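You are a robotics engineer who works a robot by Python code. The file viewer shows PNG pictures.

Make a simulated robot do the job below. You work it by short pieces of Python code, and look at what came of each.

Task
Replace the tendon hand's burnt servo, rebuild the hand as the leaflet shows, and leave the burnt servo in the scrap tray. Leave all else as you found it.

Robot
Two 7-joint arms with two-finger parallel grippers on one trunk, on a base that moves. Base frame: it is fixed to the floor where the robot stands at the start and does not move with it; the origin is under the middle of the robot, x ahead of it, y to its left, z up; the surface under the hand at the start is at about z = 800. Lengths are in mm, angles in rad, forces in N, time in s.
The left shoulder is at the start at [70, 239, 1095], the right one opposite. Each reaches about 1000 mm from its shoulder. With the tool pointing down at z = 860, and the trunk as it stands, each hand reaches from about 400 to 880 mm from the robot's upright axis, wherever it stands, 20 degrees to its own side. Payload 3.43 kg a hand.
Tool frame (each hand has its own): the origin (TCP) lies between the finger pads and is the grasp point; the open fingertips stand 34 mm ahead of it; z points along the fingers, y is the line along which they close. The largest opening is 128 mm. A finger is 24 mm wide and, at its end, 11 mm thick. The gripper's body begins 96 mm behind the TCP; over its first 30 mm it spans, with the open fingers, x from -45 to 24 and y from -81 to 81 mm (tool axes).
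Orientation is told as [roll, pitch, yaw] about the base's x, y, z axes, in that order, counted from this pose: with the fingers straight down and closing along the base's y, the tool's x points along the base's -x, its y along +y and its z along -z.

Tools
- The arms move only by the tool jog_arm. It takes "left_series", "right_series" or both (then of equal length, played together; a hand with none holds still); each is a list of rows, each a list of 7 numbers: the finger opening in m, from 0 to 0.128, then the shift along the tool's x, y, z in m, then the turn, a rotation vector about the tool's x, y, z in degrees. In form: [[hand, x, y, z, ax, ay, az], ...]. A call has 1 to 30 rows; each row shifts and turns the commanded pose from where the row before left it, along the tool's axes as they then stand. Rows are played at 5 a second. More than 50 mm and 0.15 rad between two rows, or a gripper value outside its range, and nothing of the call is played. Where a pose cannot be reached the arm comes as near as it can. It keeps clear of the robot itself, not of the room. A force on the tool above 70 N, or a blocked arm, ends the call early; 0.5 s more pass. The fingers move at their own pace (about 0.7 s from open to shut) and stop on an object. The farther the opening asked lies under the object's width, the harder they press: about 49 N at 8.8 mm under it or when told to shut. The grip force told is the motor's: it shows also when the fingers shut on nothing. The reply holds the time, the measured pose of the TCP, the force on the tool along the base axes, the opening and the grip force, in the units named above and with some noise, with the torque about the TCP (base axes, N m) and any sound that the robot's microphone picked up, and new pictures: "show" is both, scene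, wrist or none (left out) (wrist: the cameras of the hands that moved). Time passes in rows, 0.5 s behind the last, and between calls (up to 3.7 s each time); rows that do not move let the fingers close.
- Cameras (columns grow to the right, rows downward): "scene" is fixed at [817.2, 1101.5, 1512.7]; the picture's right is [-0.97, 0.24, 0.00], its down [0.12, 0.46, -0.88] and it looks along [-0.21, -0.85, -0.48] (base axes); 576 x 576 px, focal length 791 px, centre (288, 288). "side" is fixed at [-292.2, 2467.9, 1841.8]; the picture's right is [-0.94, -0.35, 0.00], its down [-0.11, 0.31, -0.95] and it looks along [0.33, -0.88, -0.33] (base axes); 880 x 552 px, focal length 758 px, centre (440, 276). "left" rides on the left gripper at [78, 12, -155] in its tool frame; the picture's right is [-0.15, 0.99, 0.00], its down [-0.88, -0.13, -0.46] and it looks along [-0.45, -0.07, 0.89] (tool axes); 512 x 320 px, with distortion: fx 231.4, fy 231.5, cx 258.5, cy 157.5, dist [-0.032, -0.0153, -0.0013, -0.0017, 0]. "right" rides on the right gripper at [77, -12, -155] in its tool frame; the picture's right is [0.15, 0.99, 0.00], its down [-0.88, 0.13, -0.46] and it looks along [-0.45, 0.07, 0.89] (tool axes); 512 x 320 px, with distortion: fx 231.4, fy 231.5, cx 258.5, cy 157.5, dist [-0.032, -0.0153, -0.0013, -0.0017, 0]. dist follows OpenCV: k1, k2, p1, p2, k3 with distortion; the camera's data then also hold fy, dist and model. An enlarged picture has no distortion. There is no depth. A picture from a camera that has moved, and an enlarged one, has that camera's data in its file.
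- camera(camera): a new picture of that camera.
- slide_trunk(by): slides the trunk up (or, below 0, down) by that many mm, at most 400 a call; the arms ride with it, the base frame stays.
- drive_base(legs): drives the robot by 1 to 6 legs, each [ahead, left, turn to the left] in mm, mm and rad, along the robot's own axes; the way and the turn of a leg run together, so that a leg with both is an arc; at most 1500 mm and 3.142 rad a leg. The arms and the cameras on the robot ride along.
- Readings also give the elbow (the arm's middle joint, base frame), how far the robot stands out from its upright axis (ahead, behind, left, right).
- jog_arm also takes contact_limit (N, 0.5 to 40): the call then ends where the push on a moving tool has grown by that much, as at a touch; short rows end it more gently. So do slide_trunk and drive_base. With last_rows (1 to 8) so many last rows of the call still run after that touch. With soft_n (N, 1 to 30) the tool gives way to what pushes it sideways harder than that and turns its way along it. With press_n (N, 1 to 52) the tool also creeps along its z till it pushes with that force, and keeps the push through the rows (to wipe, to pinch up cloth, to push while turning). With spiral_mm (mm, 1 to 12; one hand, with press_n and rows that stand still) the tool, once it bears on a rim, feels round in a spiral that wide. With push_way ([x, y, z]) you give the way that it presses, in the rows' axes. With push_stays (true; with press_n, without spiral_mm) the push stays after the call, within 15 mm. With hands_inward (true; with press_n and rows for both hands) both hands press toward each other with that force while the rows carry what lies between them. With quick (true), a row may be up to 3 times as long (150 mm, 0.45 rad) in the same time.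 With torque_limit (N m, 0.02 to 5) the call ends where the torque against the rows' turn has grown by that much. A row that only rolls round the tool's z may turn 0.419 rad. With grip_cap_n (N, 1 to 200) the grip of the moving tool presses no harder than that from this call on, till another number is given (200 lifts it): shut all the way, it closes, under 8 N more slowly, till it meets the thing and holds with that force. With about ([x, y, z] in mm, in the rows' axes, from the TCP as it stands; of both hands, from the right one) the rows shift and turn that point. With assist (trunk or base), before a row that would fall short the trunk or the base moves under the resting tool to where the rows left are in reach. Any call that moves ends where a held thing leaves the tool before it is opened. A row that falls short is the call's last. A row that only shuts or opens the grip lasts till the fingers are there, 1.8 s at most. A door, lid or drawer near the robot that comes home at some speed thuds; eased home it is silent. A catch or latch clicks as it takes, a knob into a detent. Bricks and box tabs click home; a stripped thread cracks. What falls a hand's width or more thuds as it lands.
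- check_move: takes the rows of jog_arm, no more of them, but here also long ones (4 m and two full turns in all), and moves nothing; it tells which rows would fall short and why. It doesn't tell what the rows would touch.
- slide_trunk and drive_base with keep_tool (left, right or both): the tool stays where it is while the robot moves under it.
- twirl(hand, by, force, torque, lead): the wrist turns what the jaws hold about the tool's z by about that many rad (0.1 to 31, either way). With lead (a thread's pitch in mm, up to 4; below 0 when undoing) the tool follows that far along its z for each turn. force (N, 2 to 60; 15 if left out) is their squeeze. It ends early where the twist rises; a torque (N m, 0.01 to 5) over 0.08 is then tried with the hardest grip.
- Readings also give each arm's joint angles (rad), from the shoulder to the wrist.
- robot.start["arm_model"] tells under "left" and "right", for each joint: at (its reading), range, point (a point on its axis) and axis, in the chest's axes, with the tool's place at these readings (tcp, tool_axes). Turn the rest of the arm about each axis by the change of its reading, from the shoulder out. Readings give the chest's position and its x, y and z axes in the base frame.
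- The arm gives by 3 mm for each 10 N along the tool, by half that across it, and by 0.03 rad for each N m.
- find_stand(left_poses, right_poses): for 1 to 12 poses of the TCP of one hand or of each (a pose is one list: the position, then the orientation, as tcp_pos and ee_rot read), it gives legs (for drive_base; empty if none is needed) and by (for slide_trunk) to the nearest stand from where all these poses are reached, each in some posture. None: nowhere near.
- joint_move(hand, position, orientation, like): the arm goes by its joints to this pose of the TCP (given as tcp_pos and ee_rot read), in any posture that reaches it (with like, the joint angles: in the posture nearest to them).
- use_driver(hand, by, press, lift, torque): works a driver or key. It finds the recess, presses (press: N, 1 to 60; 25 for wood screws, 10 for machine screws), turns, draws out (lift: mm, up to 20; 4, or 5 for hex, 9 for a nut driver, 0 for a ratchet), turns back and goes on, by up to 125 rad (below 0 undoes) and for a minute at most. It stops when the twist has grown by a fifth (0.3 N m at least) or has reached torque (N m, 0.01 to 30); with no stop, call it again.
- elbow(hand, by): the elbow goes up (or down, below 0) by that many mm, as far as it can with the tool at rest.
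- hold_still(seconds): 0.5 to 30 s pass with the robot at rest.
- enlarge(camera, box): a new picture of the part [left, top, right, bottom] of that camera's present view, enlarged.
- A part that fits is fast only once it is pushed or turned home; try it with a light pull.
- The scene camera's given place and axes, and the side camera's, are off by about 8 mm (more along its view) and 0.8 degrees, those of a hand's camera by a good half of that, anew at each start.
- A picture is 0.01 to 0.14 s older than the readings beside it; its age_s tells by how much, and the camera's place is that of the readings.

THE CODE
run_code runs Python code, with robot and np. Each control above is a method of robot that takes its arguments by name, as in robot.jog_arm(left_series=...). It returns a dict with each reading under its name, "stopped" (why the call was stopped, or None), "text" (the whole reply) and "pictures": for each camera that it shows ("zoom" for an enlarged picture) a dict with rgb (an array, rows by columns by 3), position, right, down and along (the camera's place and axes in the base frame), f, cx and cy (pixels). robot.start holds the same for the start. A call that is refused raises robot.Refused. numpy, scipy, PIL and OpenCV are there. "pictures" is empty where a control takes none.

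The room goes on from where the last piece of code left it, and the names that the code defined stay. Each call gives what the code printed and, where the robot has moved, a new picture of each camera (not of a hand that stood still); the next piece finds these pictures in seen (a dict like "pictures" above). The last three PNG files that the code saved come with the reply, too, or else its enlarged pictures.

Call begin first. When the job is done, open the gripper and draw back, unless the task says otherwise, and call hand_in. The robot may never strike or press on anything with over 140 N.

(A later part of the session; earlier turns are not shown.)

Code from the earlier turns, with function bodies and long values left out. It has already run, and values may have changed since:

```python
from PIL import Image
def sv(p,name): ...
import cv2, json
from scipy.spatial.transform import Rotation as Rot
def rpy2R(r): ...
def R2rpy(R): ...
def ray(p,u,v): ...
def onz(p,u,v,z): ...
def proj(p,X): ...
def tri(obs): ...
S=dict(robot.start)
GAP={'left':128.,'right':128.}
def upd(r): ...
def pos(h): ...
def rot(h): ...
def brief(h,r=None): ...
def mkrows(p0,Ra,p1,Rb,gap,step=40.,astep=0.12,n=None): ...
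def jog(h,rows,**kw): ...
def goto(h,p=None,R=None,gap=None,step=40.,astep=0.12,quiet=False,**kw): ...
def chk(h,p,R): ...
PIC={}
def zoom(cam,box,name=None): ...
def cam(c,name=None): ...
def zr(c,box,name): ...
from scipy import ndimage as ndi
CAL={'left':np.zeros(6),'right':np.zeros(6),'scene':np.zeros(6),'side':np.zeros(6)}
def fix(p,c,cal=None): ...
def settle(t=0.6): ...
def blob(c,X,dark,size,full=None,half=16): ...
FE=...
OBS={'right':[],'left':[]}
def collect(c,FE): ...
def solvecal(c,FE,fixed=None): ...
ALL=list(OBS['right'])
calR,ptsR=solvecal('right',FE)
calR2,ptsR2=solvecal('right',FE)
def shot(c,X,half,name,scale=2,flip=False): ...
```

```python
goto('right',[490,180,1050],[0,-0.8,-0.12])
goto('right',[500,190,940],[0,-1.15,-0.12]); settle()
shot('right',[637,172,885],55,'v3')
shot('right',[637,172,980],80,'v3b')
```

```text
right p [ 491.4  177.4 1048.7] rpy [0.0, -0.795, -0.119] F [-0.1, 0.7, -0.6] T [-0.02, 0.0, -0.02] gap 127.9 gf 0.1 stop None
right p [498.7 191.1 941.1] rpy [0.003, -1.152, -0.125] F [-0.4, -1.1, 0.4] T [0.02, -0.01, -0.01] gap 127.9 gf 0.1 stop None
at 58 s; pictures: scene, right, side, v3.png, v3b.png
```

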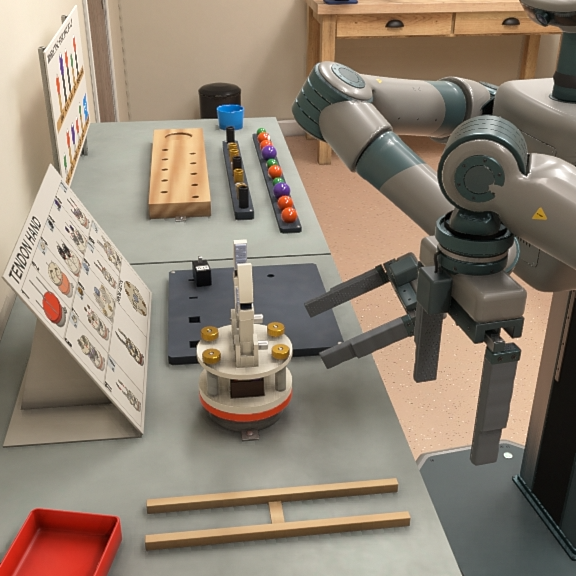

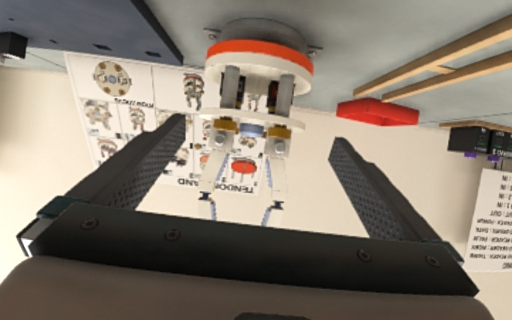

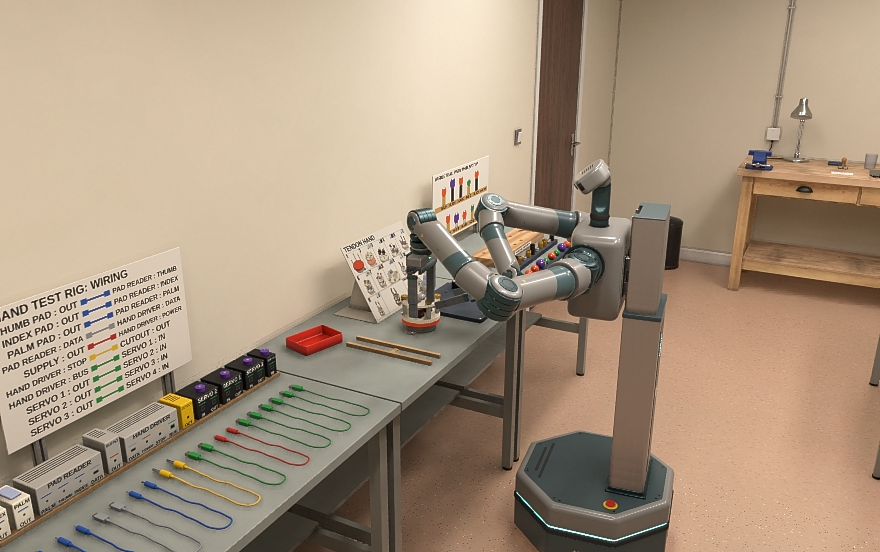

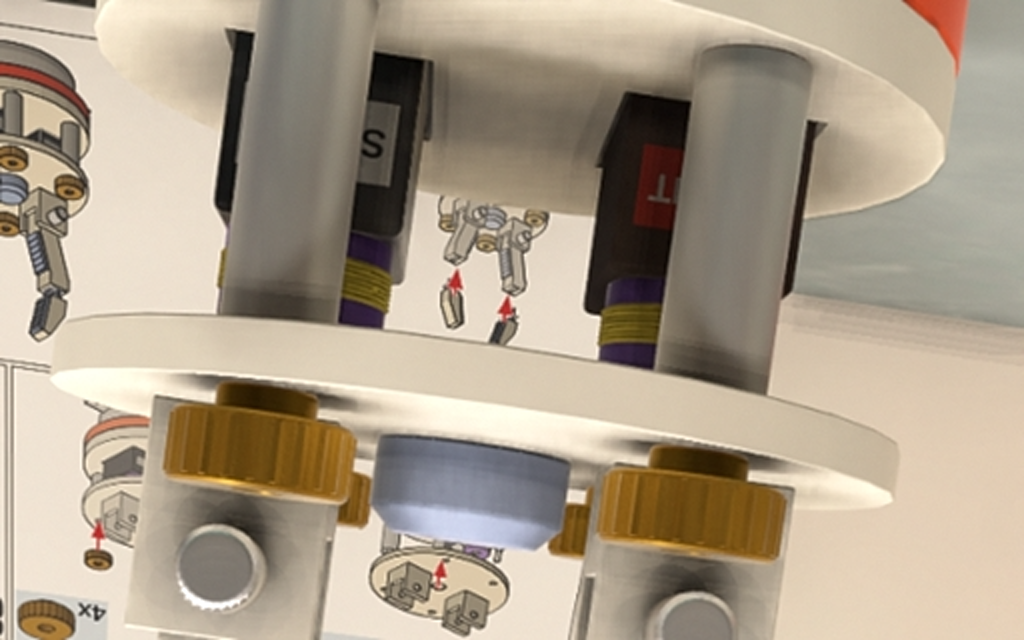

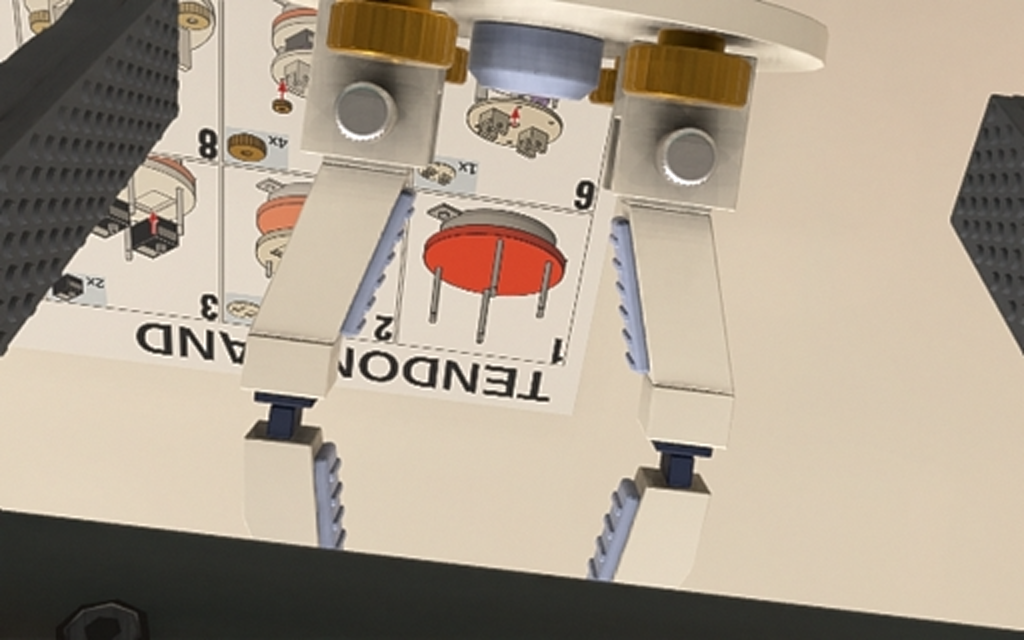

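```python
def T(*a): 
    X,e=tri([(PIC[a[i]],a[i+1],a[i+2]) for i in range(0,len(a),3)]); return X,e
rNL=T('v1',683,257,'v2',689,48); rFL=T('v1',547,483,'v2',593,514); print('rodNL',rNL,'rodFL',rFL)
zt=rNL[0][2]
rNR=onz(PIC['v1'],433,190,zt); rFR=onz(PIC['v2'],337,468,zt); print(rNR,rFR)
C=(rNL[0]+rFL[0]+rNR+rFR)/4; print('C',C)
ax=(rFL[0]-rNL[0]+rFR-rNR)/2; ay=(rNL[0]-rNR+rFL[0]-rFR)/2; print(ax,np.linalg.norm(ax),np.arctan2(ax[1],ax[0]),ay,np.linalg.norm(ay),np.arctan2(-ay[0],ay[1]))
YAW=np.arctan2(ax[1],ax[0])
def Rz(a): return Rot.from_euler('z',a).as_matrix()
HC=np.array([C[0],C[1],0])
def toH(X): return Rz(-YAW)@(np.array(X)-HC)
def fromH(X): return Rz(YAW)@np.array(X,float)+HC
def TH(n,*a):
    X,e=T(*a); print(n,toH(X),e); return X
TH('palm top','v1',499,359,'v2',502,270)
TH('pinR end','v1',381,283,'v3b',363,111)
TH('pinL end','v1',673,355,'v3b',688,157)
TH('clevR top outer near','v1',303,343,'v2',266,156,'v3b',303,152)
TH('clevR top inner near','v1',424,366,'v2',411,184,'v3b',434,166)
TH('clevL top inner near','v1',592,409,'v2',619,226,'v3b',611,190)
TH('clevL top outer near','v1',704,431,'v2',760,253,'v3b',739,209)
TH('clevR base outer near','v1',327,233,'v3',154,397)
TH('clevL base outer near','v1',701,325,'v3',794,487)
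TH('tipR top near outer','v1b',330,466,'v2',226,278)
TH('tipR top far inner','v1b',365,484,'v2',273,415)
TH('tipL top near outer','v1b',648,517,'v2',779,380)
TH('linkR knee outer near','v1b',305,199,'v3b',249,333)
TH('linkR knee inner near','v1b',381,217,'v3b',339,344)
TH('linkR top outer near','v1b',297,239,'v3b',240,388)
TH('linkR top inner near','v1b',373,255,'v3b',329,396)
TH('linkL knee outer near','v1b',710,287,'v3b',733,396)
TH('linkL knee inner near','v1b',641,273,'v3b',651,386)
TH('linkL top outer near','v1b',714,325,'v3b',729,448)
TH('tipR base outer near','v1b',298,285,'v3b',245,437)
TH('tipR base inner near','v1b',359,295,'v3b',317,444)
TH('tipL base inner near','v1b',649,352,'v3b',638,486)
TH('tipL base outer near','v1b',706,363,'v3b',709,493)
TH('linkR neck outer near','v1',320,369,'v3b',323,163)
TH('linkR neck inner near','v1',401,386,'v3b',407,174)
```

```text
rodNL (array([580.88, 204.13, 921.73]), [0.43, 0.43]) rodFL (array([676.2 , 192.57, 921.28]), [0.57, 0.57])
[573.18 144.15 921.73] [668.5  133.47 921.73]
C [624.69 168.58 921.62]
[ 95.32 -11.12  -0.23] 95.96678333069194 -0.11612057188836435 [ 7.7  59.54 -0.23] 60.03642664999507 -0.12866605709019505
palm top [ -0.28   0.04 922.27] [0.33, 0.33]
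pinR end [-27.71 -35.86 932.86] [0.71, 0.71]
pinL end [-27.53  36.26 932.85] [0.25, 0.25]
clevR top outer near [-15.21 -49.83 944.26] [1.51, 0.57, 1.13]
clevR top inner near [-15.08 -20.61 943.01] [1.52, 0.26, 1.58]
clevL top inner near [-14.34  21.4  943.1 ] [0.84, 0.43, 0.52]
clevL top outer near [-14.56  50.91 942.78] [1.05, 0.09, 1.12]
clevR base outer near [-14.87 -49.83 908.56] [0.33, 0.33]
clevL base outer near [-14.24  50.33 907.67] [0.57, 0.57]
tipR top near outer [  -8.53  -40.37 1058.73] [0.87, 0.87]
tipR top far inner [   8.6   -31.08 1056.09] [0.65, 0.65]
tipL top near outer [  -8.29   37.94 1058.15] [0.4, 0.4]
linkR knee outer near [ -8.64 -57.58 987.72] [0.97, 0.97]
linkR knee inner near [ -7.57 -36.83 987.68] [1.08, 1.08]
linkR top outer near [  -9.42  -57.77 1000.68] [0.88, 0.88]
linkR top inner near [  -8.1   -37.49 1000.1 ] [1.09, 1.09]
linkL knee outer near [ -7.34  57.88 987.73] [0.81, 0.81]
linkL knee inner near [ -7.17  37.59 987.84] [1.21, 1.21]
linkL top outer near [  -8.03   58.56 1000.15] [0.91, 0.91]
tipR base outer near [  -7.23  -55.43 1012.61] [0.77, 0.77]
tipR base inner near [  -6.95  -39.16 1012.04] [1.35, 1.35]
tipL base inner near [  -7.97   38.8  1012.32] [0.26, 0.26]
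tipL base outer near [  -7.27   55.89 1011.92] [0.55, 0.55]
linkR neck outer near [ -8.88 -45.42 946.09] [0.62, 0.62]
linkR neck inner near [ -9.31 -25.74 945.92] [0.49, 0.49]
at 58 s; pictures: none, as the robot has not moved
```

```python
goto('right',[470,150,1060],[0,-0.7,-0.12])
goto('right',[500,-250,1030],[0,0,-0.12])
r=upd(robot.slide_trunk(by=80)); 
r=upd(robot.drive_base(legs=[[60,200,0]])); print(r['text'])
```

```text
right p [ 470.9  147.7 1060.5] rpy [0.002, -0.704, -0.119] F [0.6, -0.3, 0.4] T [0.04, 0.0, 0.04] gap 127.9 gf 0.1 stop None
right p [ 497.3 -249.1 1028.4] rpy [-0.002, 0.008, -0.126] F [-0.3, 1.0, -0.4] T [-0.02, 0.03, -0.02] gap 127.9 gf 0.1 stop None
t: 66.4
left_tcp_pos: [540.7, 719.8, 1131.9]
left_ee_rot: [0.003, 0.001, 0.002]
left_contact_force: [-0.4, 0.1, -0.3]
left_wrist_torque: [0.03, 0.0, -0.01]
left_finger_gap: 128.0
left_finger_force: 0.0
left_joint angles: [1.857, 1.314, -1.374, 1.805, 1.763, -2.012, 0.541]
left_elbow: [261.0, 845.7, 1220.1]
right_tcp_pos: [558.0, -48.8, 1109.2]
right_ee_rot: [-0.002, 0.006, -0.128]
right_contact_force: [0.4, -0.7, 0.2]
right_wrist_torque: [-0.02, 0.01, 0.01]
right_finger_gap: 127.9
right_finger_force: 0.1
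right_joint angles: [1.895, 0.876, -1.494, 2.054, -1.229, 1.761, -1.798]
right_elbow: [410.7, -346.3, 1271.8]
trunk travel left (down, up): [-655.0, 285.0]
robot x, y, heading: [58.8, 206.2, -0.001]
stands out: [550.0, 299.0, 719.0, 619.0]
chest position: [64.2, 201.5, 1175.9]
chest axes: [[1.0, -0.0009, -0.0032], [0.0009, 1.0, -0.0004], [0.0032, 0.0004, 1.0]]
at 66 s; pictures: scene, right, left, side
```

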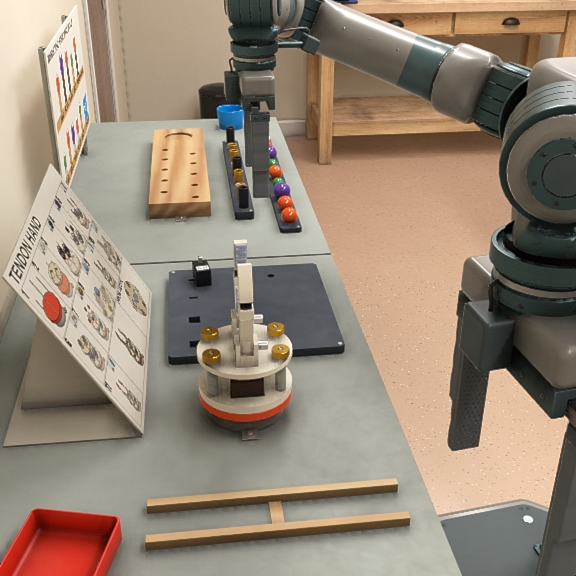

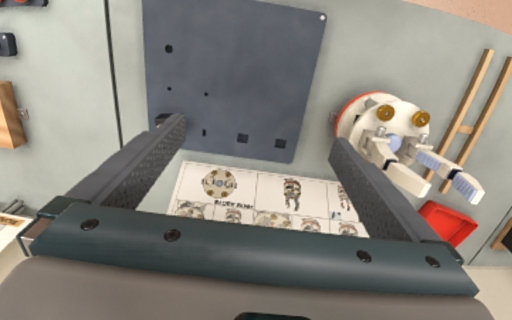

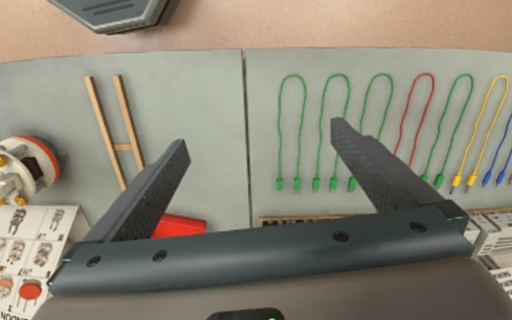

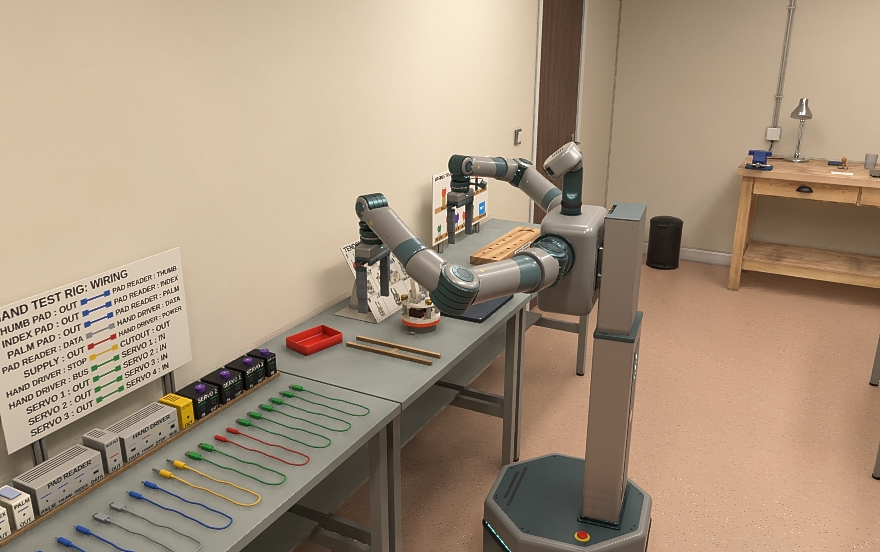

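```python
def err(h,p,R):
    return np.array(p)-pos(h), Rot.from_matrix(R@rot(h).T).as_rotvec()
def fine(h,p,R,tol=0.25,atol=0.003,n=4,verbose=False,**kw):
    R=rpy2R(R) if np.array(R).shape==(3,) else np.array(R)
    for i in range(n+1):
        e,w=err(h,p,R)
        if verbose: print(i,e,np.round(w,4).tolist())
        if (np.linalg.norm(e)<tol and np.linalg.norm(w)<atol) or i==n: break
        rows=mkrows(pos(h),rot(h),np.array(p,float),R,GAP[h])+[[GAP[h]/1000,0,0,0,0,0,0]]*2
        r=jog(h,rows,**kw)
        if r['stopped']: print('STOP',r['stopped']); break
    return np.linalg.norm(e)
goto('right',[660,-80,900],[0,0,YAW]); 
fine('right',[660,-80,900],[0,0,YAW],verbose=True)
shot('right',[670,-60,814],60,'k1')
goto('right',[660,-170,900],[0,0,YAW]); 
fine('right',[660,-170,900],[0,0,YAW],verbose=True)
shot('right',[650,-200,814],60,'k2')
```

```text
right p [659.6 -77.8 898. ] rpy [0.0, -0.004, -0.119] F [-0.6, 0.2, -0.2] T [0.02, 0.02, -0.01] gap 127.9 gf 0.0 stop None
0 [ 0.4 -2.2  2. ] [0.0005, 0.004, 0.0029]
1 [-0.2  0.8 -0.9] [-0.0037, -0.0056, -0.0061]
2 [-0.4 -0.5 -0.8] [-0.0009, 0.0011, 0.0029]
3 [0.  0.9 0.5] [-0.0009, 0.0011, 0.0029]
4 [ 0.5 -0.2 -0.3] [0.0012, 0.0019, -0.0051]
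right p [ 658.3 -172.3  900.6] rpy [0.0, 0.0, -0.116] F [0.0, -0.2, -0.6] T [0.0, 0.0, -0.02] gap 127.9 gf 0.2 stop None
0 [ 1.7  2.3 -0.6] [0.0, 0.0, -0.0001]
1 [-0.4 -1.2 -1.3] [0.0039, -0.0015, -0.0001]
2 [-1.  -1.1  0.2] [0.0039, -0.0015, -0.0001]
3 [-1.2  1.   2.3] [-0.0051, -0.0004, 0.0009]
4 [ 0.1 -0.8 -1.4] [0.0036, -0.0034, -0.0001]
at 76 s; pictures: scene, right, side, k1.png, k2.png
```

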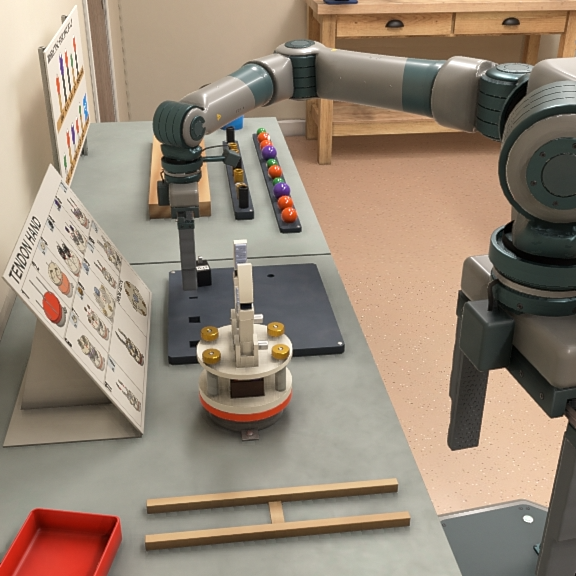

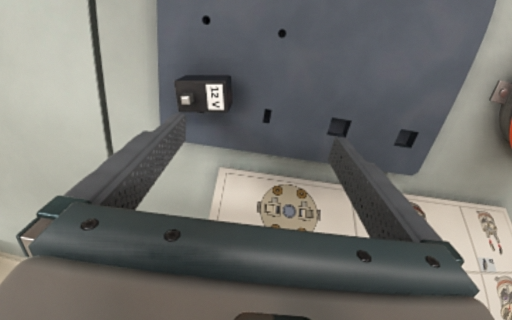

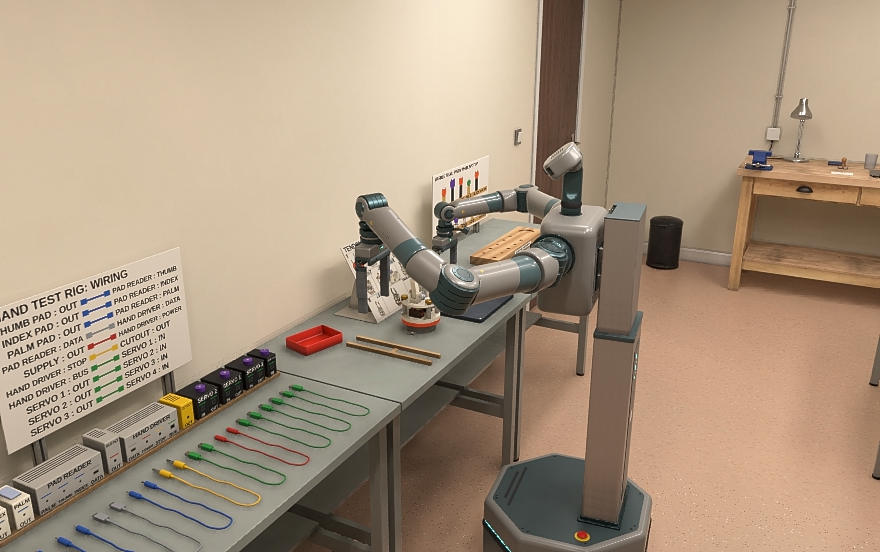

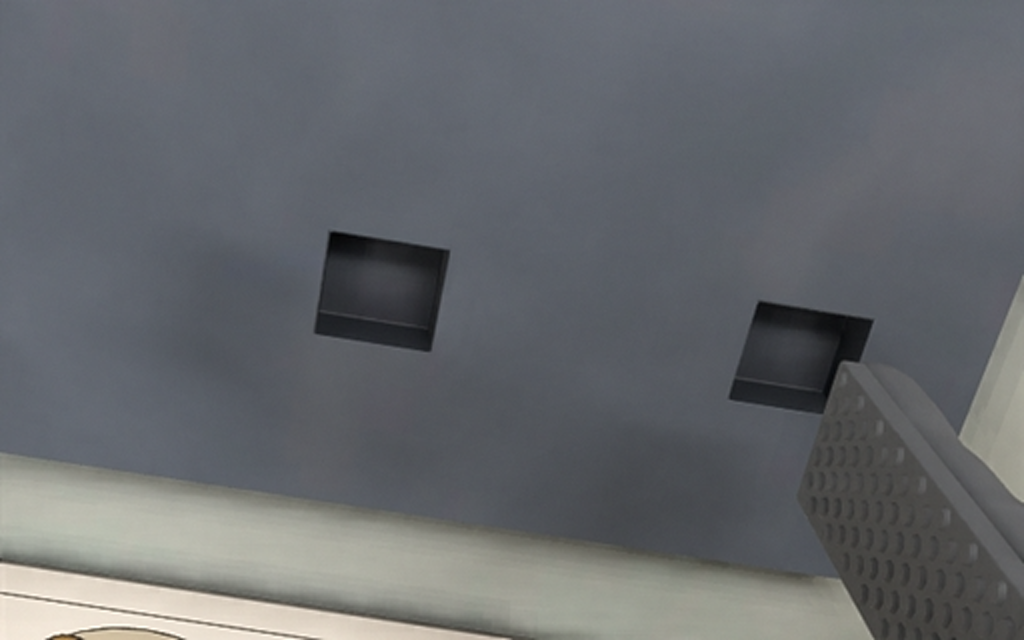

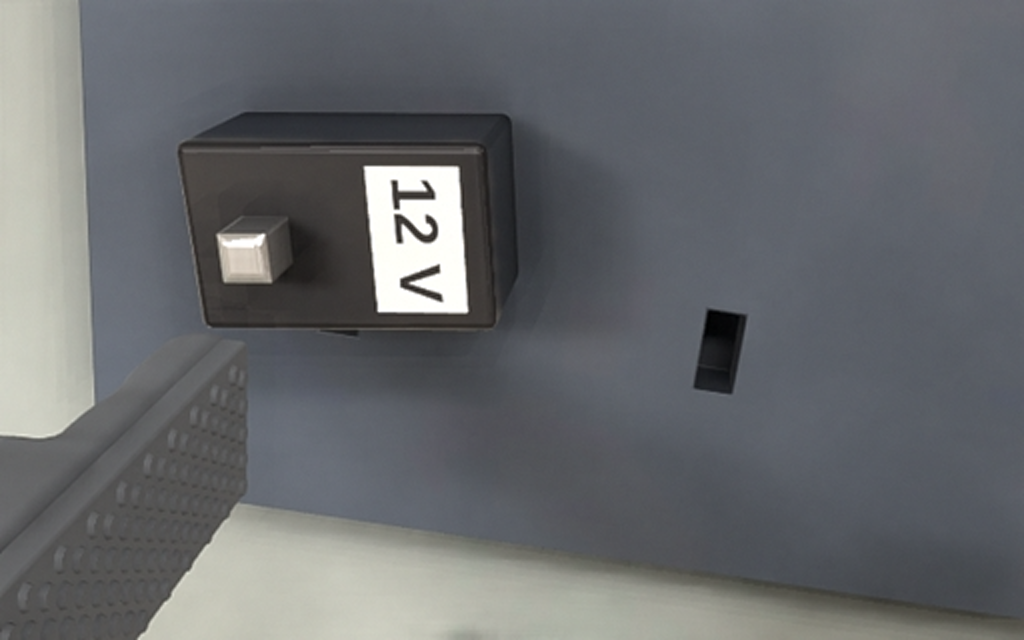

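```python
def st(h,d=(0,0,0),w=(0,0,0),nz=2,**kw):
    R=rot(h); g=GAP[h]/1000
    return jog(h,[[g,*(R.T@np.array(d,float)/1000).tolist(),*np.degrees(R.T@np.array(w,float)).tolist()]]+[[g,0,0,0,0,0,0]]*nz,**kw)
p0=pos('right')
def pr(tag): print(tag,pos('right')-p0,S['right_ee_rot'],S['right_joint angles'],S['chest position'])
for i in range(2): st('right'); pr('zero')
for i in range(6): st('right',[0,0.4,0]); pr('+y')
for i in range(6): st('right',[0,-0.4,0]); pr('-y')
for i in range(5): st('right',[0.4,0,0]); pr('+x')
for i in range(5): st('right',[-0.4,0,0]); pr('-x')
settle(2);pr('hold')
```

```text
zero [-0.1  0.   0.1] [-0.002, 0.003, -0.116] [1.553, 0.99, -1.637, 1.758, -1.599, 1.494, -2.257] [64.5, 203.0, 1173.2]
zero [-0.1  0.   0.1] [-0.004, 0.003, -0.116] [1.553, 0.99, -1.637, 1.758, -1.599, 1.494, -2.257] [64.5, 203.0, 1173.2]
+y [-1.2  0.   0.5] [-0.004, 0.003, -0.116] [1.553, 0.99, -1.637, 1.758, -1.599, 1.494, -2.255] [64.5, 203.1, 1173.2]
+y [-1.2  0.   0.5] [-0.004, 0.003, -0.116] [1.553, 0.99, -1.637, 1.758, -1.599, 1.494, -2.255] [64.5, 203.0, 1173.2]
+y [ 0.2  2.5 -0.7] [-0.004, 0.003, -0.116] [1.552, 0.986, -1.637, 1.758, -1.6, 1.494, -2.253] [64.5, 203.1, 1173.2]
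+y [ 0.1  2.5 -0.8] [-0.004, 0.003, -0.116] [1.552, 0.986, -1.637, 1.758, -1.6, 1.494, -2.253] [64.5, 203.1, 1173.2]
+y [0.7 1.8 0.8] [-0.004, 0.003, -0.116] [1.552, 0.984, -1.637, 1.754, -1.6, 1.494, -2.253] [64.5, 203.1, 1173.2]
+y [0.8 1.8 0.8] [-0.004, 0.003, -0.116] [1.552, 0.984, -1.637, 1.754, -1.6, 1.494, -2.253] [64.5, 203.1, 1173.2]
-y [0.7 1.8 0.8] [-0.004, 0.003, -0.116] [1.552, 0.984, -1.637, 1.754, -1.6, 1.494, -2.253] [64.5, 203.1, 1173.2]
-y [0.5 1.5 1. ] [-0.004, 0.003, -0.116] [1.552, 0.984, -1.637, 1.756, -1.6, 1.494, -2.253] [64.5, 203.0, 1173.2]
-y [0.  1.9 0.3] [-0.004, 0.003, -0.116] [1.552, 0.986, -1.637, 1.756, -1.599, 1.494, -2.255] [64.5, 203.1, 1173.2]
-y [0.  1.8 0.4] [-0.004, 0.003, -0.116] [1.552, 0.986, -1.637, 1.756, -1.599, 1.494, -2.255] [64.5, 203.0, 1173.2]
-y [-0.3  1.5  0.6] [-0.002, 0.003, -0.116] [1.553, 0.988, -1.637, 1.758, -1.599, 1.494, -2.255] [64.5, 203.0, 1173.2]
-y [-0.2  1.5  0.6] [-0.004, 0.003, -0.116] [1.553, 0.988, -1.637, 1.756, -1.599, 1.496, -2.255] [64.5, 203.0, 1173.2]
+x [-0.5  0.2 -0.4] [-0.004, 0.003, -0.116] [1.552, 0.988, -1.637, 1.754, -1.599, 1.494, -2.257] [64.5, 203.1, 1173.2]
+x [-0.5  0.1 -0.2] [-0.002, 0.003, -0.116] [1.552, 0.988, -1.637, 1.754, -1.599, 1.494, -2.257] [64.5, 203.0, 1173.2]
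+x [1.9 0.4 0.8] [-0.004, 0.003, -0.116] [1.552, 0.986, -1.635, 1.751, -1.599, 1.496, -2.258] [64.5, 203.1, 1173.2]
+x [ 1.4 -0.7  0.1] [-0.002, 0.003, -0.116] [1.552, 0.984, -1.635, 1.747, -1.599, 1.494, -2.262] [64.5, 203.0, 1173.2]
+x [ 1.3 -0.7  0. ] [-0.004, 0.003, -0.116] [1.552, 0.984, -1.635, 1.749, -1.6, 1.494, -2.262] [64.5, 203.0, 1173.2]
-x [ 2.1  0.1 -2. ] [-0.004, 0.003, -0.116] [1.55, 0.984, -1.637, 1.749, -1.6, 1.492, -2.26] [64.5, 203.1, 1173.2]
-x [ 2.   0.2 -2.1] [-0.004, 0.003, -0.116] [1.55, 0.984, -1.637, 1.749, -1.6, 1.492, -2.26] [64.5, 203.1, 1173.2]
-x [ 1.7 -0.1 -1.9] [-0.004, 0.003, -0.116] [1.55, 0.984, -1.637, 1.749, -1.6, 1.492, -2.26] [64.5, 203.0, 1173.2]
-x [ 1.8 -0.2 -1.8] [-0.004, 0.003, -0.116] [1.55, 0.984, -1.637, 1.749, -1.6, 1.492, -2.26] [64.5, 203.1, 1173.2]
-x [ 0.4  0.8 -1.6] [-0.004, 0.003, -0.116] [1.55, 0.988, -1.635, 1.754, -1.6, 1.494, -2.258] [64.5, 203.1, 1173.2]
hold [ 0.3  0.8 -1.6] [-0.004, 0.003, -0.116] [1.55, 0.988, -1.635, 1.754, -1.6, 1.494, -2.258] [64.5, 203.0, 1173.2]
at 95 s; pictures: scene, side
```

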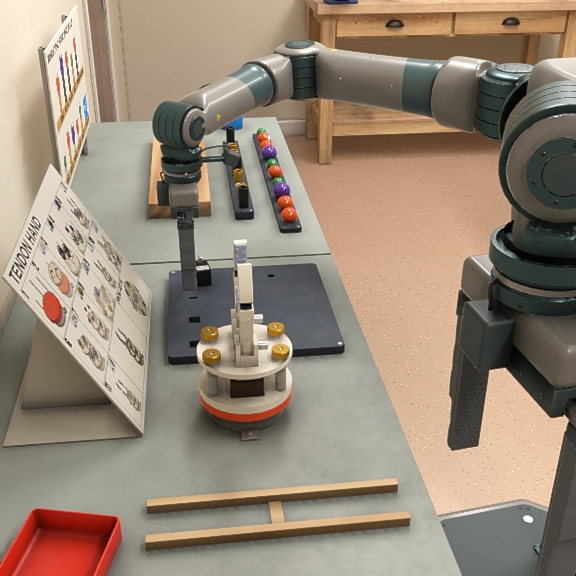

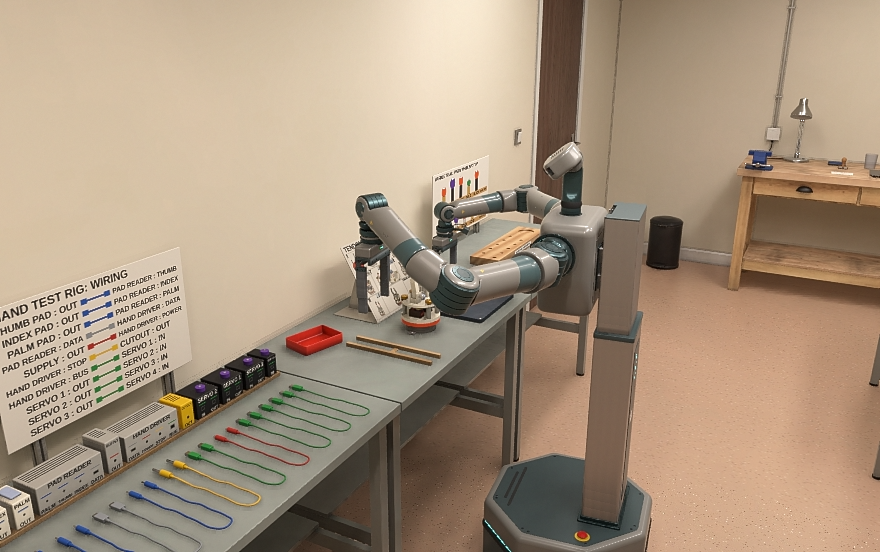

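```python
CMD={h:[pos(h),rot(h)] for h in('left','right')}
def sync(h): CMD[h]=[pos(h),rot(h)]
def RR(R): return rpy2R(R) if np.array(R).shape==(3,) else np.array(R)
LOG=[]
def jog(h,rows,about=None,**kw):
    if about is not None: kw['about']=list(about)
    r=robot.jog_arm(**{h+'_series':rows},**kw); upd(r)
    p,R=CMD[h]; a=np.zeros(3) if about is None else np.array(about,float)
    for row in rows:
        q=p+R@a+R@np.array(row[1:4])*1000; R=R@Rot.from_rotvec(np.radians(row[4:7])).as_matrix(); p=q-R@a
    CMD[h]=[p,R]
    known={'t','trunk travel left (down, up)','robot x, y, heading','stands out','chest position','chest axes','stopped','text','pictures'}
    extra={k:v for k,v in r.items() if k not in known and not k.startswith(('left_','right_'))}
    if extra: print('  extra',extra)
    if r['stopped'] or 'press_n' in kw or 'soft_n' in kw or np.linalg.norm(p-pos(h))>6: 
        if not r['stopped'] and 'press_n' not in kw and 'soft_n' not in kw: print('  resync, off by',pos(h)-p)
        sync(h)
    LOG.append(r['text'])
    return r
def goto(h,p=None,R=None,gap=None,step=40.,astep=0.12,quiet=False,nz=1,**kw):
    if gap is not None: GAP[h]=gap
    p=CMD[h][0] if p is None else np.array(p,float)
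    R=CMD[h][1] if R is None else RR(R)
    rows=mkrows(CMD[h][0],CMD[h][1],p,R,GAP[h],step,astep)+[[GAP[h]/1000,0,0,0,0,0,0]]*nz
    while rows:
        r=jog(h,rows[:30],**kw); rows=rows[30:]
        if r['stopped']: print('STOP',r['stopped']);break
    if not quiet: brief(h)
    return r
def rel(h,d,**kw): return goto(h,CMD[h][0]+np.array(d,float),**kw)
def fine(h,p,R,tol=0.5,atol=0.005,n=8,gain=0.45,w=(1,1,0.4),verbose=False,**kw):
    R=RR(R);p=np.array(p,float)
    for i in range(n+1):
        e,a=err(h,p,R)
        if verbose: print(i,e,np.round(a,4).tolist())
        if (np.linalg.norm(e*w)<tol and np.linalg.norm(a)<atol) or i==n: break
        r=goto(h,CMD[h][0]+gain*e,Rot.from_rotvec(a*gain).as_matrix()@CMD[h][1],quiet=True,nz=2,**kw)
        if r['stopped']: break
    # re-anchor my copy of the command to where the arm stands
    CMD[h]=[0.5*(CMD[h][0]+p) if np.linalg.norm(CMD[h][0]-p)<2 else p,R]
    print('fine',i,e,np.round(a,4).tolist()); return e
def grip(h,gap,n=3,**kw):
    GAP[h]=gap; r=jog(h,[[gap/1000,0,0,0,0,0,0]]*n,**kw); brief(h); return r
def toT(h,X,q=None):
    p,R=(pos(h),rot(h)) if q is None else q['tcp'][h]
    return R.T@(np.array(X)-p)
def frT(h,X): return pos(h)+rot(h)@np.array(X,float)
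def mark(name,pts,out=None,col=(255,0,0)):
    q=PIC[name]; im=q['rgb'].copy()
    for X in pts:
        X=np.array(X,float)
        if X.ndim==1:
            u,v=proj(q,X); cv2.drawMarker(im,(int(round(u)),int(round(v))),col,cv2.MARKER_CROSS,11,1)
        else:
            uv=np.array([proj(q,x) for x in X]); cv2.polylines(im,[np.round(uv*16).astype(np.int32)],True,col,1,cv2.LINE_AA,4)
    Image.fromarray(im).save((out or name)+'.png')
goto('right',[640,-100,920],[0,0,YAW],gap=20); settle()
q=shot('right',frT('right',[0,0,20]),35,'f1')
g=S['right_finger_gap']/2
mark('f1',[frT('right',[x,y,34]) for x in(-12,12) for y in(-g-11,-g,g,g+11)])
```

```text
extra {"right joints allow a turn about the tool's z of": [5.061, -0.873]}
right p [ 640.6 -101.4  922.2] rpy [0.0, -0.001, -0.119] F [0.6, 0.4, 0.0] T [0.03, 0.02, 0.02] gap 19.9 gf 0.0 stop None
at 96 s; pictures: scene, right, side, f1.png
```

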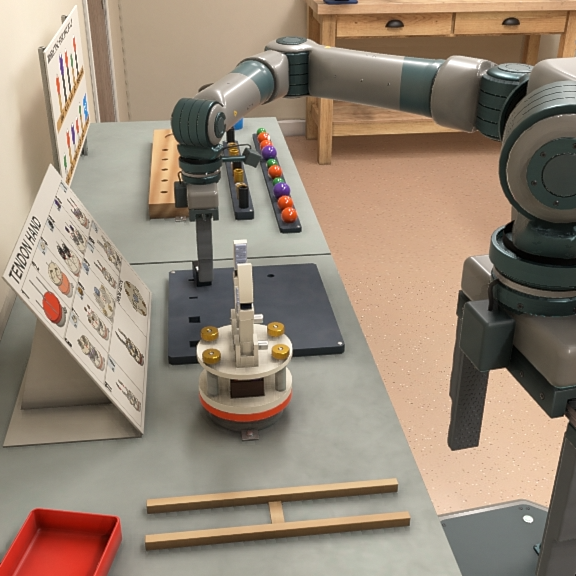

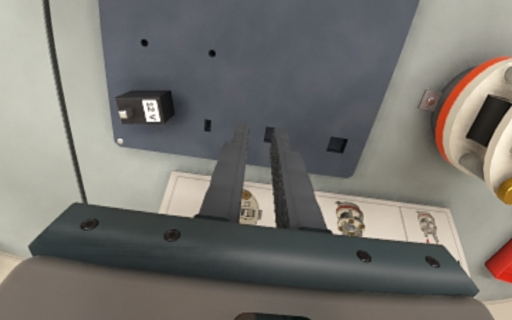

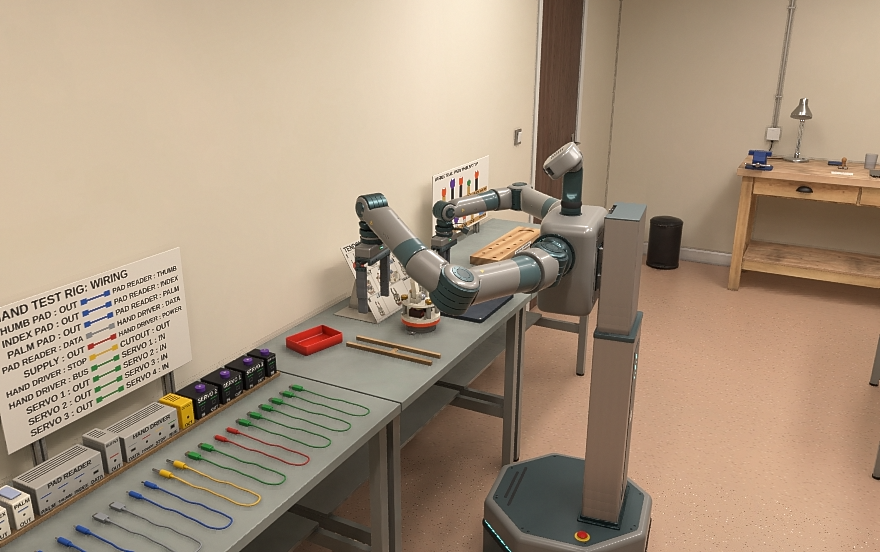

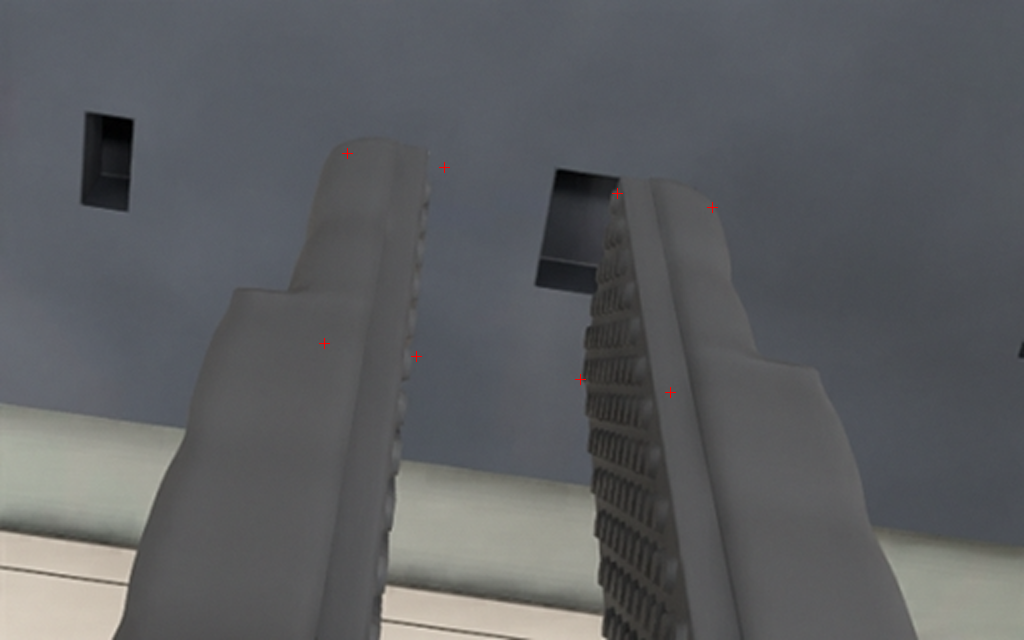

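```python
OLD=list(OBS['right']); OBS['right']=[]
FE2={'h1':(ptsR2['h1'],True,8),'h2':(ptsR2['h2'],True,8),'h3':(ptsR2['h3'],True,15)}
goto('right',[580,-150,930],[0,0,YAW],gap=128)
for yaw,pp,tilt in [(-0.12,[580,-180,900],(0,0)),(-0.9,[560,-200,900],(0,0)),(-1.7,[545,-210,900],(0,0)),(-2.5,[530,-200,900],(0,0)),(-3.2,[520,-180,900],(0,0)),(-3.2,[540,-180,1000],(0,0)),(-1.7,[545,-190,1000],(0,0)),(-1.7,[545,-190,930],(0.35,0)),(-1.7,[545,-250,930],(0,-0.35)),(-0.12,[580,-150,930],(0.35,0)),(-0.12,[570,-180,1000],(0,0))]:
    goto('right',pp,[tilt[0],tilt[1],yaw],quiet=True); collect('right',FE2)
shot('right',frT('right',[0,-64,34]),22,'f2'); shot('right',frT('right',[0,64,34]),22,'f3')
cal3,pts3=solvecal('right',FE2)
```

```text
extra {"right joints allow a turn about the tool's z of": [5.061, -0.873]}
right p [ 577.5 -150.5  932.1] rpy [0.0, -0.01, -0.118] F [0.0, -0.2, -0.6] T [-0.03, -0.03, 0.02] gap 127.9 gf 0.1 stop None
  extra {"right joints allow a turn about the tool's z of": [5.061, -0.698]}
Traceback (most recent call last):
  File "code24", line 6, in <module>
    goto('right',pp,[tilt[0],tilt[1],yaw],quiet=True); collect('right',FE2)
                                                       ~~~~~~~^^^^^^^^^^^^^
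  File "code13", line 39, in collect
    b=blob(c,X,dark,size,full)
  File "code13", line 21, in blob
    bg=cv2.medianBlur(g.astype(np.uint8),int(rad*3)*2+1).astype(np.float32)
       ~~~~~~~~~~~~~~^^^^^^^^^^^^^^^^^^^^^^^^^^^^^^^^^^^
cv2.error: OpenCV(4.12.0) /io/opencv/modules/imgproc/src/median_blur.simd.hpp:242: error: (-215:Assertion failed) k < 16 in function 'medianBlur_8u_O1'
at 99 s; pictures: scene, right, side, 206_zoom.png, 207_zoom.png, 208_zoom.png
```

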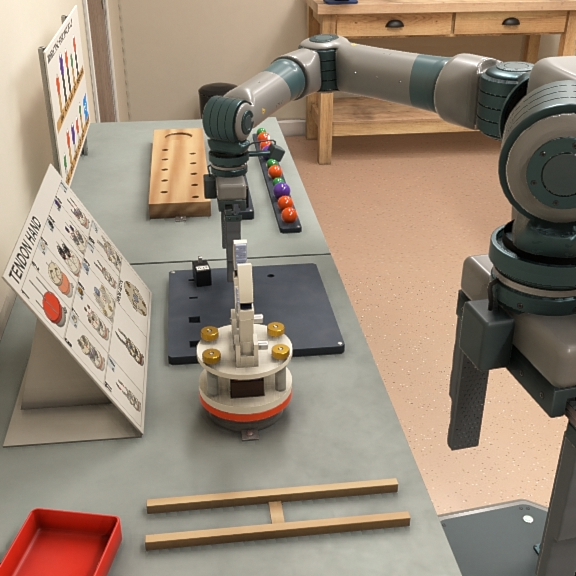

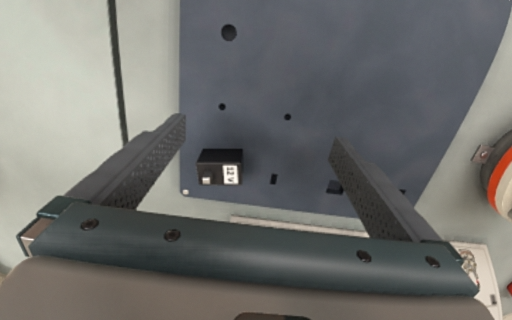

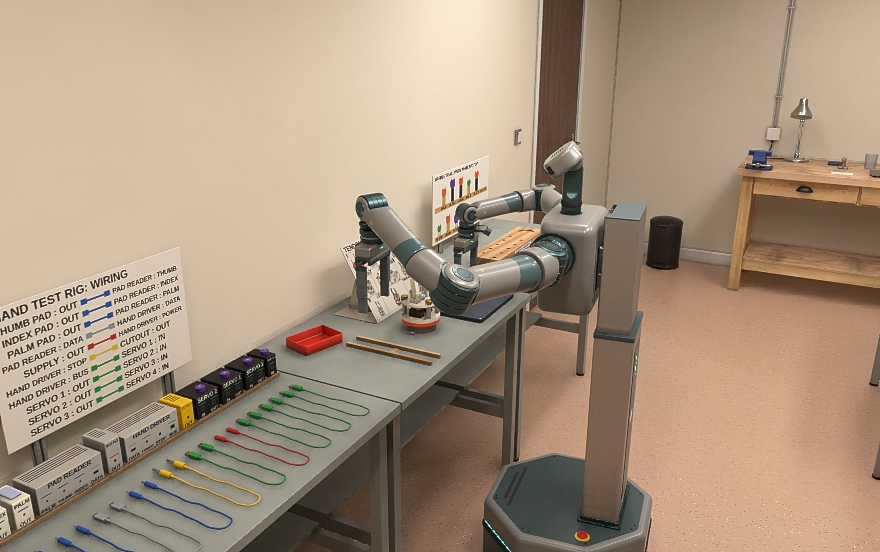

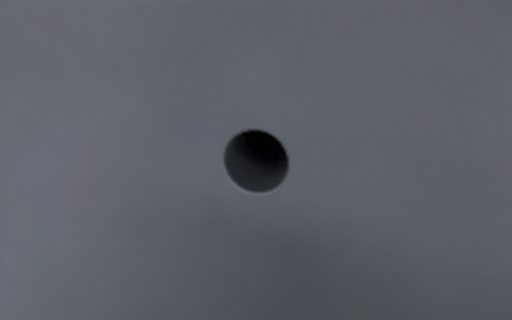

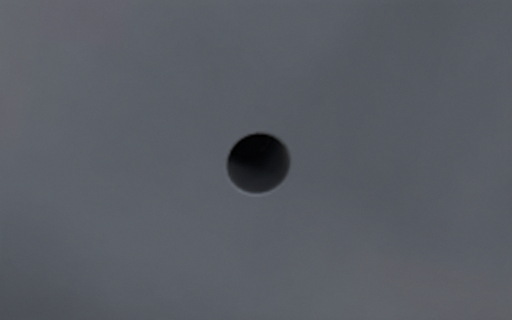

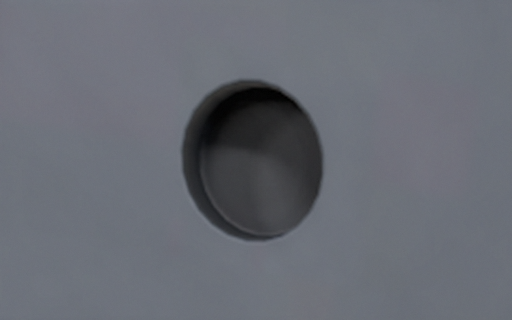

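```python
def blob(c,X,dark,size,full=None,half=16):
    full=full or cam(c); u,v=proj(fix(full,c),X)
    H,W=full['rgb'].shape[:2]
    if not(half*1.6<u<W-half*1.6 and half<v<H-half): return None
    p=zoom(c,[u-half*1.6,v-half,u+half*1.6,v+half])
    g=cv2.GaussianBlur(p['rgb'].astype(np.float32).mean(2),(0,0),1.2)
    u0,v0=proj(fix(p,c),X); dist=(np.array(X)-p['position'])@p['along']; rad=size/2*p['f']/dist
    yy,xx=np.mgrid[:g.shape[0],:g.shape[1]]; rr=np.hypot(xx-u0,yy-v0)
    ring=(rr>rad*1.5)&(rr<rad*1.9)
    A=np.c_[np.ones(ring.sum()),xx[ring],yy[ring]]; co=np.linalg.lstsq(A,g[ring],rcond=None)[0]
    if (A@co-g[ring]).std()>4: return None
    d=co[0]+co[1]*xx+co[2]*yy-g
    if not dark: d=-d
    m=(d>14)&(rr<rad*1.5)
    if m.sum()<rad*rad: return None
    lab,n=ndi.label(m); l=np.argmax(np.bincount(lab.ravel())[1:])+1
    hull=cv2.convexHull(np.c_[xx[lab==l],yy[lab==l]].astype(np.int32)); M=cv2.moments(hull)
    a=M['m00']/(np.pi*rad*rad)
    if not .5<a<1.4: return None
    return p,M['m10']/M['m00']+.5,M['m01']/M['m00']+.5,a
_old=jog
def jog(h,rows,about=None,**kw):
    if about is not None: kw['about']=list(about)
    r=robot.jog_arm(**{h+'_series':rows},**kw); upd(r)
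    p,R=CMD[h]; a=np.zeros(3) if about is None else np.array(about,float)
    for row in rows:
        q=p+R@a+R@np.array(row[1:4])*1000; R=R@Rot.from_rotvec(np.radians(row[4:7])).as_matrix(); p=q-R@a
    CMD[h]=[p,R]
    known={'t','trunk travel left (down, up)','robot x, y, heading','stands out','chest position','chest axes','stopped','text','pictures'}
    extra={k:v for k,v in r.items() if k not in known and not k.startswith(('left_','right_')) and 'joints allow' not in k}
    if extra: print('  extra',extra)
    if r['stopped'] or 'press_n' in kw or 'soft_n' in kw or np.linalg.norm(p-pos(h))>6: 
        if not r['stopped'] and 'press_n' not in kw and 'soft_n' not in kw: print('  resync, off by',pos(h)-p)
        sync(h)
    LOG.append(r['text'])
    return r
OBS['right']=[]
for yaw,pp,tilt in [(-0.12,[580,-180,900],(0,0)),(-0.9,[560,-200,900],(0,0)),(-1.7,[545,-210,900],(0,0)),(-2.5,[530,-200,900],(0,0)),(-3.2,[520,-180,900],(0,0)),(-3.2,[540,-180,1000],(0,0)),(-1.7,[545,-190,1000],(0,0)),(-1.7,[545,-190,930],(0.35,0)),(-1.7,[545,-250,930],(0,-0.35)),(-0.12,[580,-150,930],(0.35,0)),(-0.12,[570,-180,1000],(0,0))]:
    goto('right',pp,[tilt[0],tilt[1],yaw],quiet=True); collect('right',FE2)
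shot('right',frT('right',[0,-64,34]),22,'f2'); shot('right',frT('right',[0,64,34]),22,'f3')
cal3,pts3=solvecal('right',FE2)
```

```text
[('h1', np.float64(0.94), [565.7, -222.2]), ('h2', np.float64(0.91), [574.2, -152.0]), ('h3', np.float64(1.09), [495.5, -213.5])]
[('h1', np.float64(0.88), [567.2, -223.5]), ('h2', np.float64(0.94), [575.7, -153.0]), ('h3', np.float64(0.98), [496.7, -214.4])]
[('h1', np.float64(0.91), [566.9, -220.7]), ('h2', np.float64(1.02), [575.5, -150.5]), ('h3', np.float64(0.92), [497.2, -211.4])]
[('h1', np.float64(0.97), [567.0, -222.5]), ('h2', np.float64(1.04), [575.6, -152.2]), ('h3', np.float64(0.88), [497.4, -213.5])]
[('h3', np.float64(0.89), [498.8, -214.2])]
[('h3', np.float64(0.93), [498.9, -214.9])]
[('h1', np.float64(0.94), [567.0, -220.2]), ('h2', np.float64(1.01), [575.5, -150.3]), ('h3', np.float64(0.94), [497.4, -211.1])]
[('h1', np.float64(0.85), [567.3, -221.5]), ('h2', np.float64(0.93), [575.6, -151.2])]
[('h1', np.float64(0.98), [567.5, -222.1]), ('h3', np.float64(0.99), [497.7, -212.7])]
[('h1', np.float64(1.01), [567.3, -221.7]), ('h2', np.float64(0.91), [575.9, -151.3]), ('h3', np.float64(1.19), [496.8, -213.0])]
[('h1', np.float64(0.97), [566.8, -221.3]), ('h2', np.float64(0.94), [575.3, -151.3]), ('h3', np.float64(1.07), [496.6, -212.6])]
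cal [-0.36 -2.3  -1.25 -9.06 -5.35 -8.63] +- [1.45 2.24 1.94 7.   5.51 7.3 ] rms 0.6362280715979732
[('h1', 1.01), ('h2', 1.0), ('h3', 0.95), ('h1', 1.6), ('h2', 1.3), ('h3', 1.53), ('h1', 1.13), ('h2', 1.07), ('h3', 1.01), ('h1', 0.46), ('h2', 0.4), ('h3', 1.06), ('h3', 0.99), ('h3', 0.86), ('h1', 1.2), ('h2', 0.84), ('h3', 0.85), ('h1', 0.08), ('h2', 0.12), ('h1', 0.39), ('h3', 0.21), ('h1', 0.47), ('h2', 0.77), ('h3', 0.47), ('h1', 0.6), ('h2', 0.58), ('h3', 0.93)]
{'h1': array([ 567.17, -222.41,  813.83]), 'h2': array([ 575.68, -151.68,  814.24]), 'h3': array([ 496.35, -214.14,  811.8 ])}
at 126 s; pictures: scene, right, side, f2.png, f3.png
```

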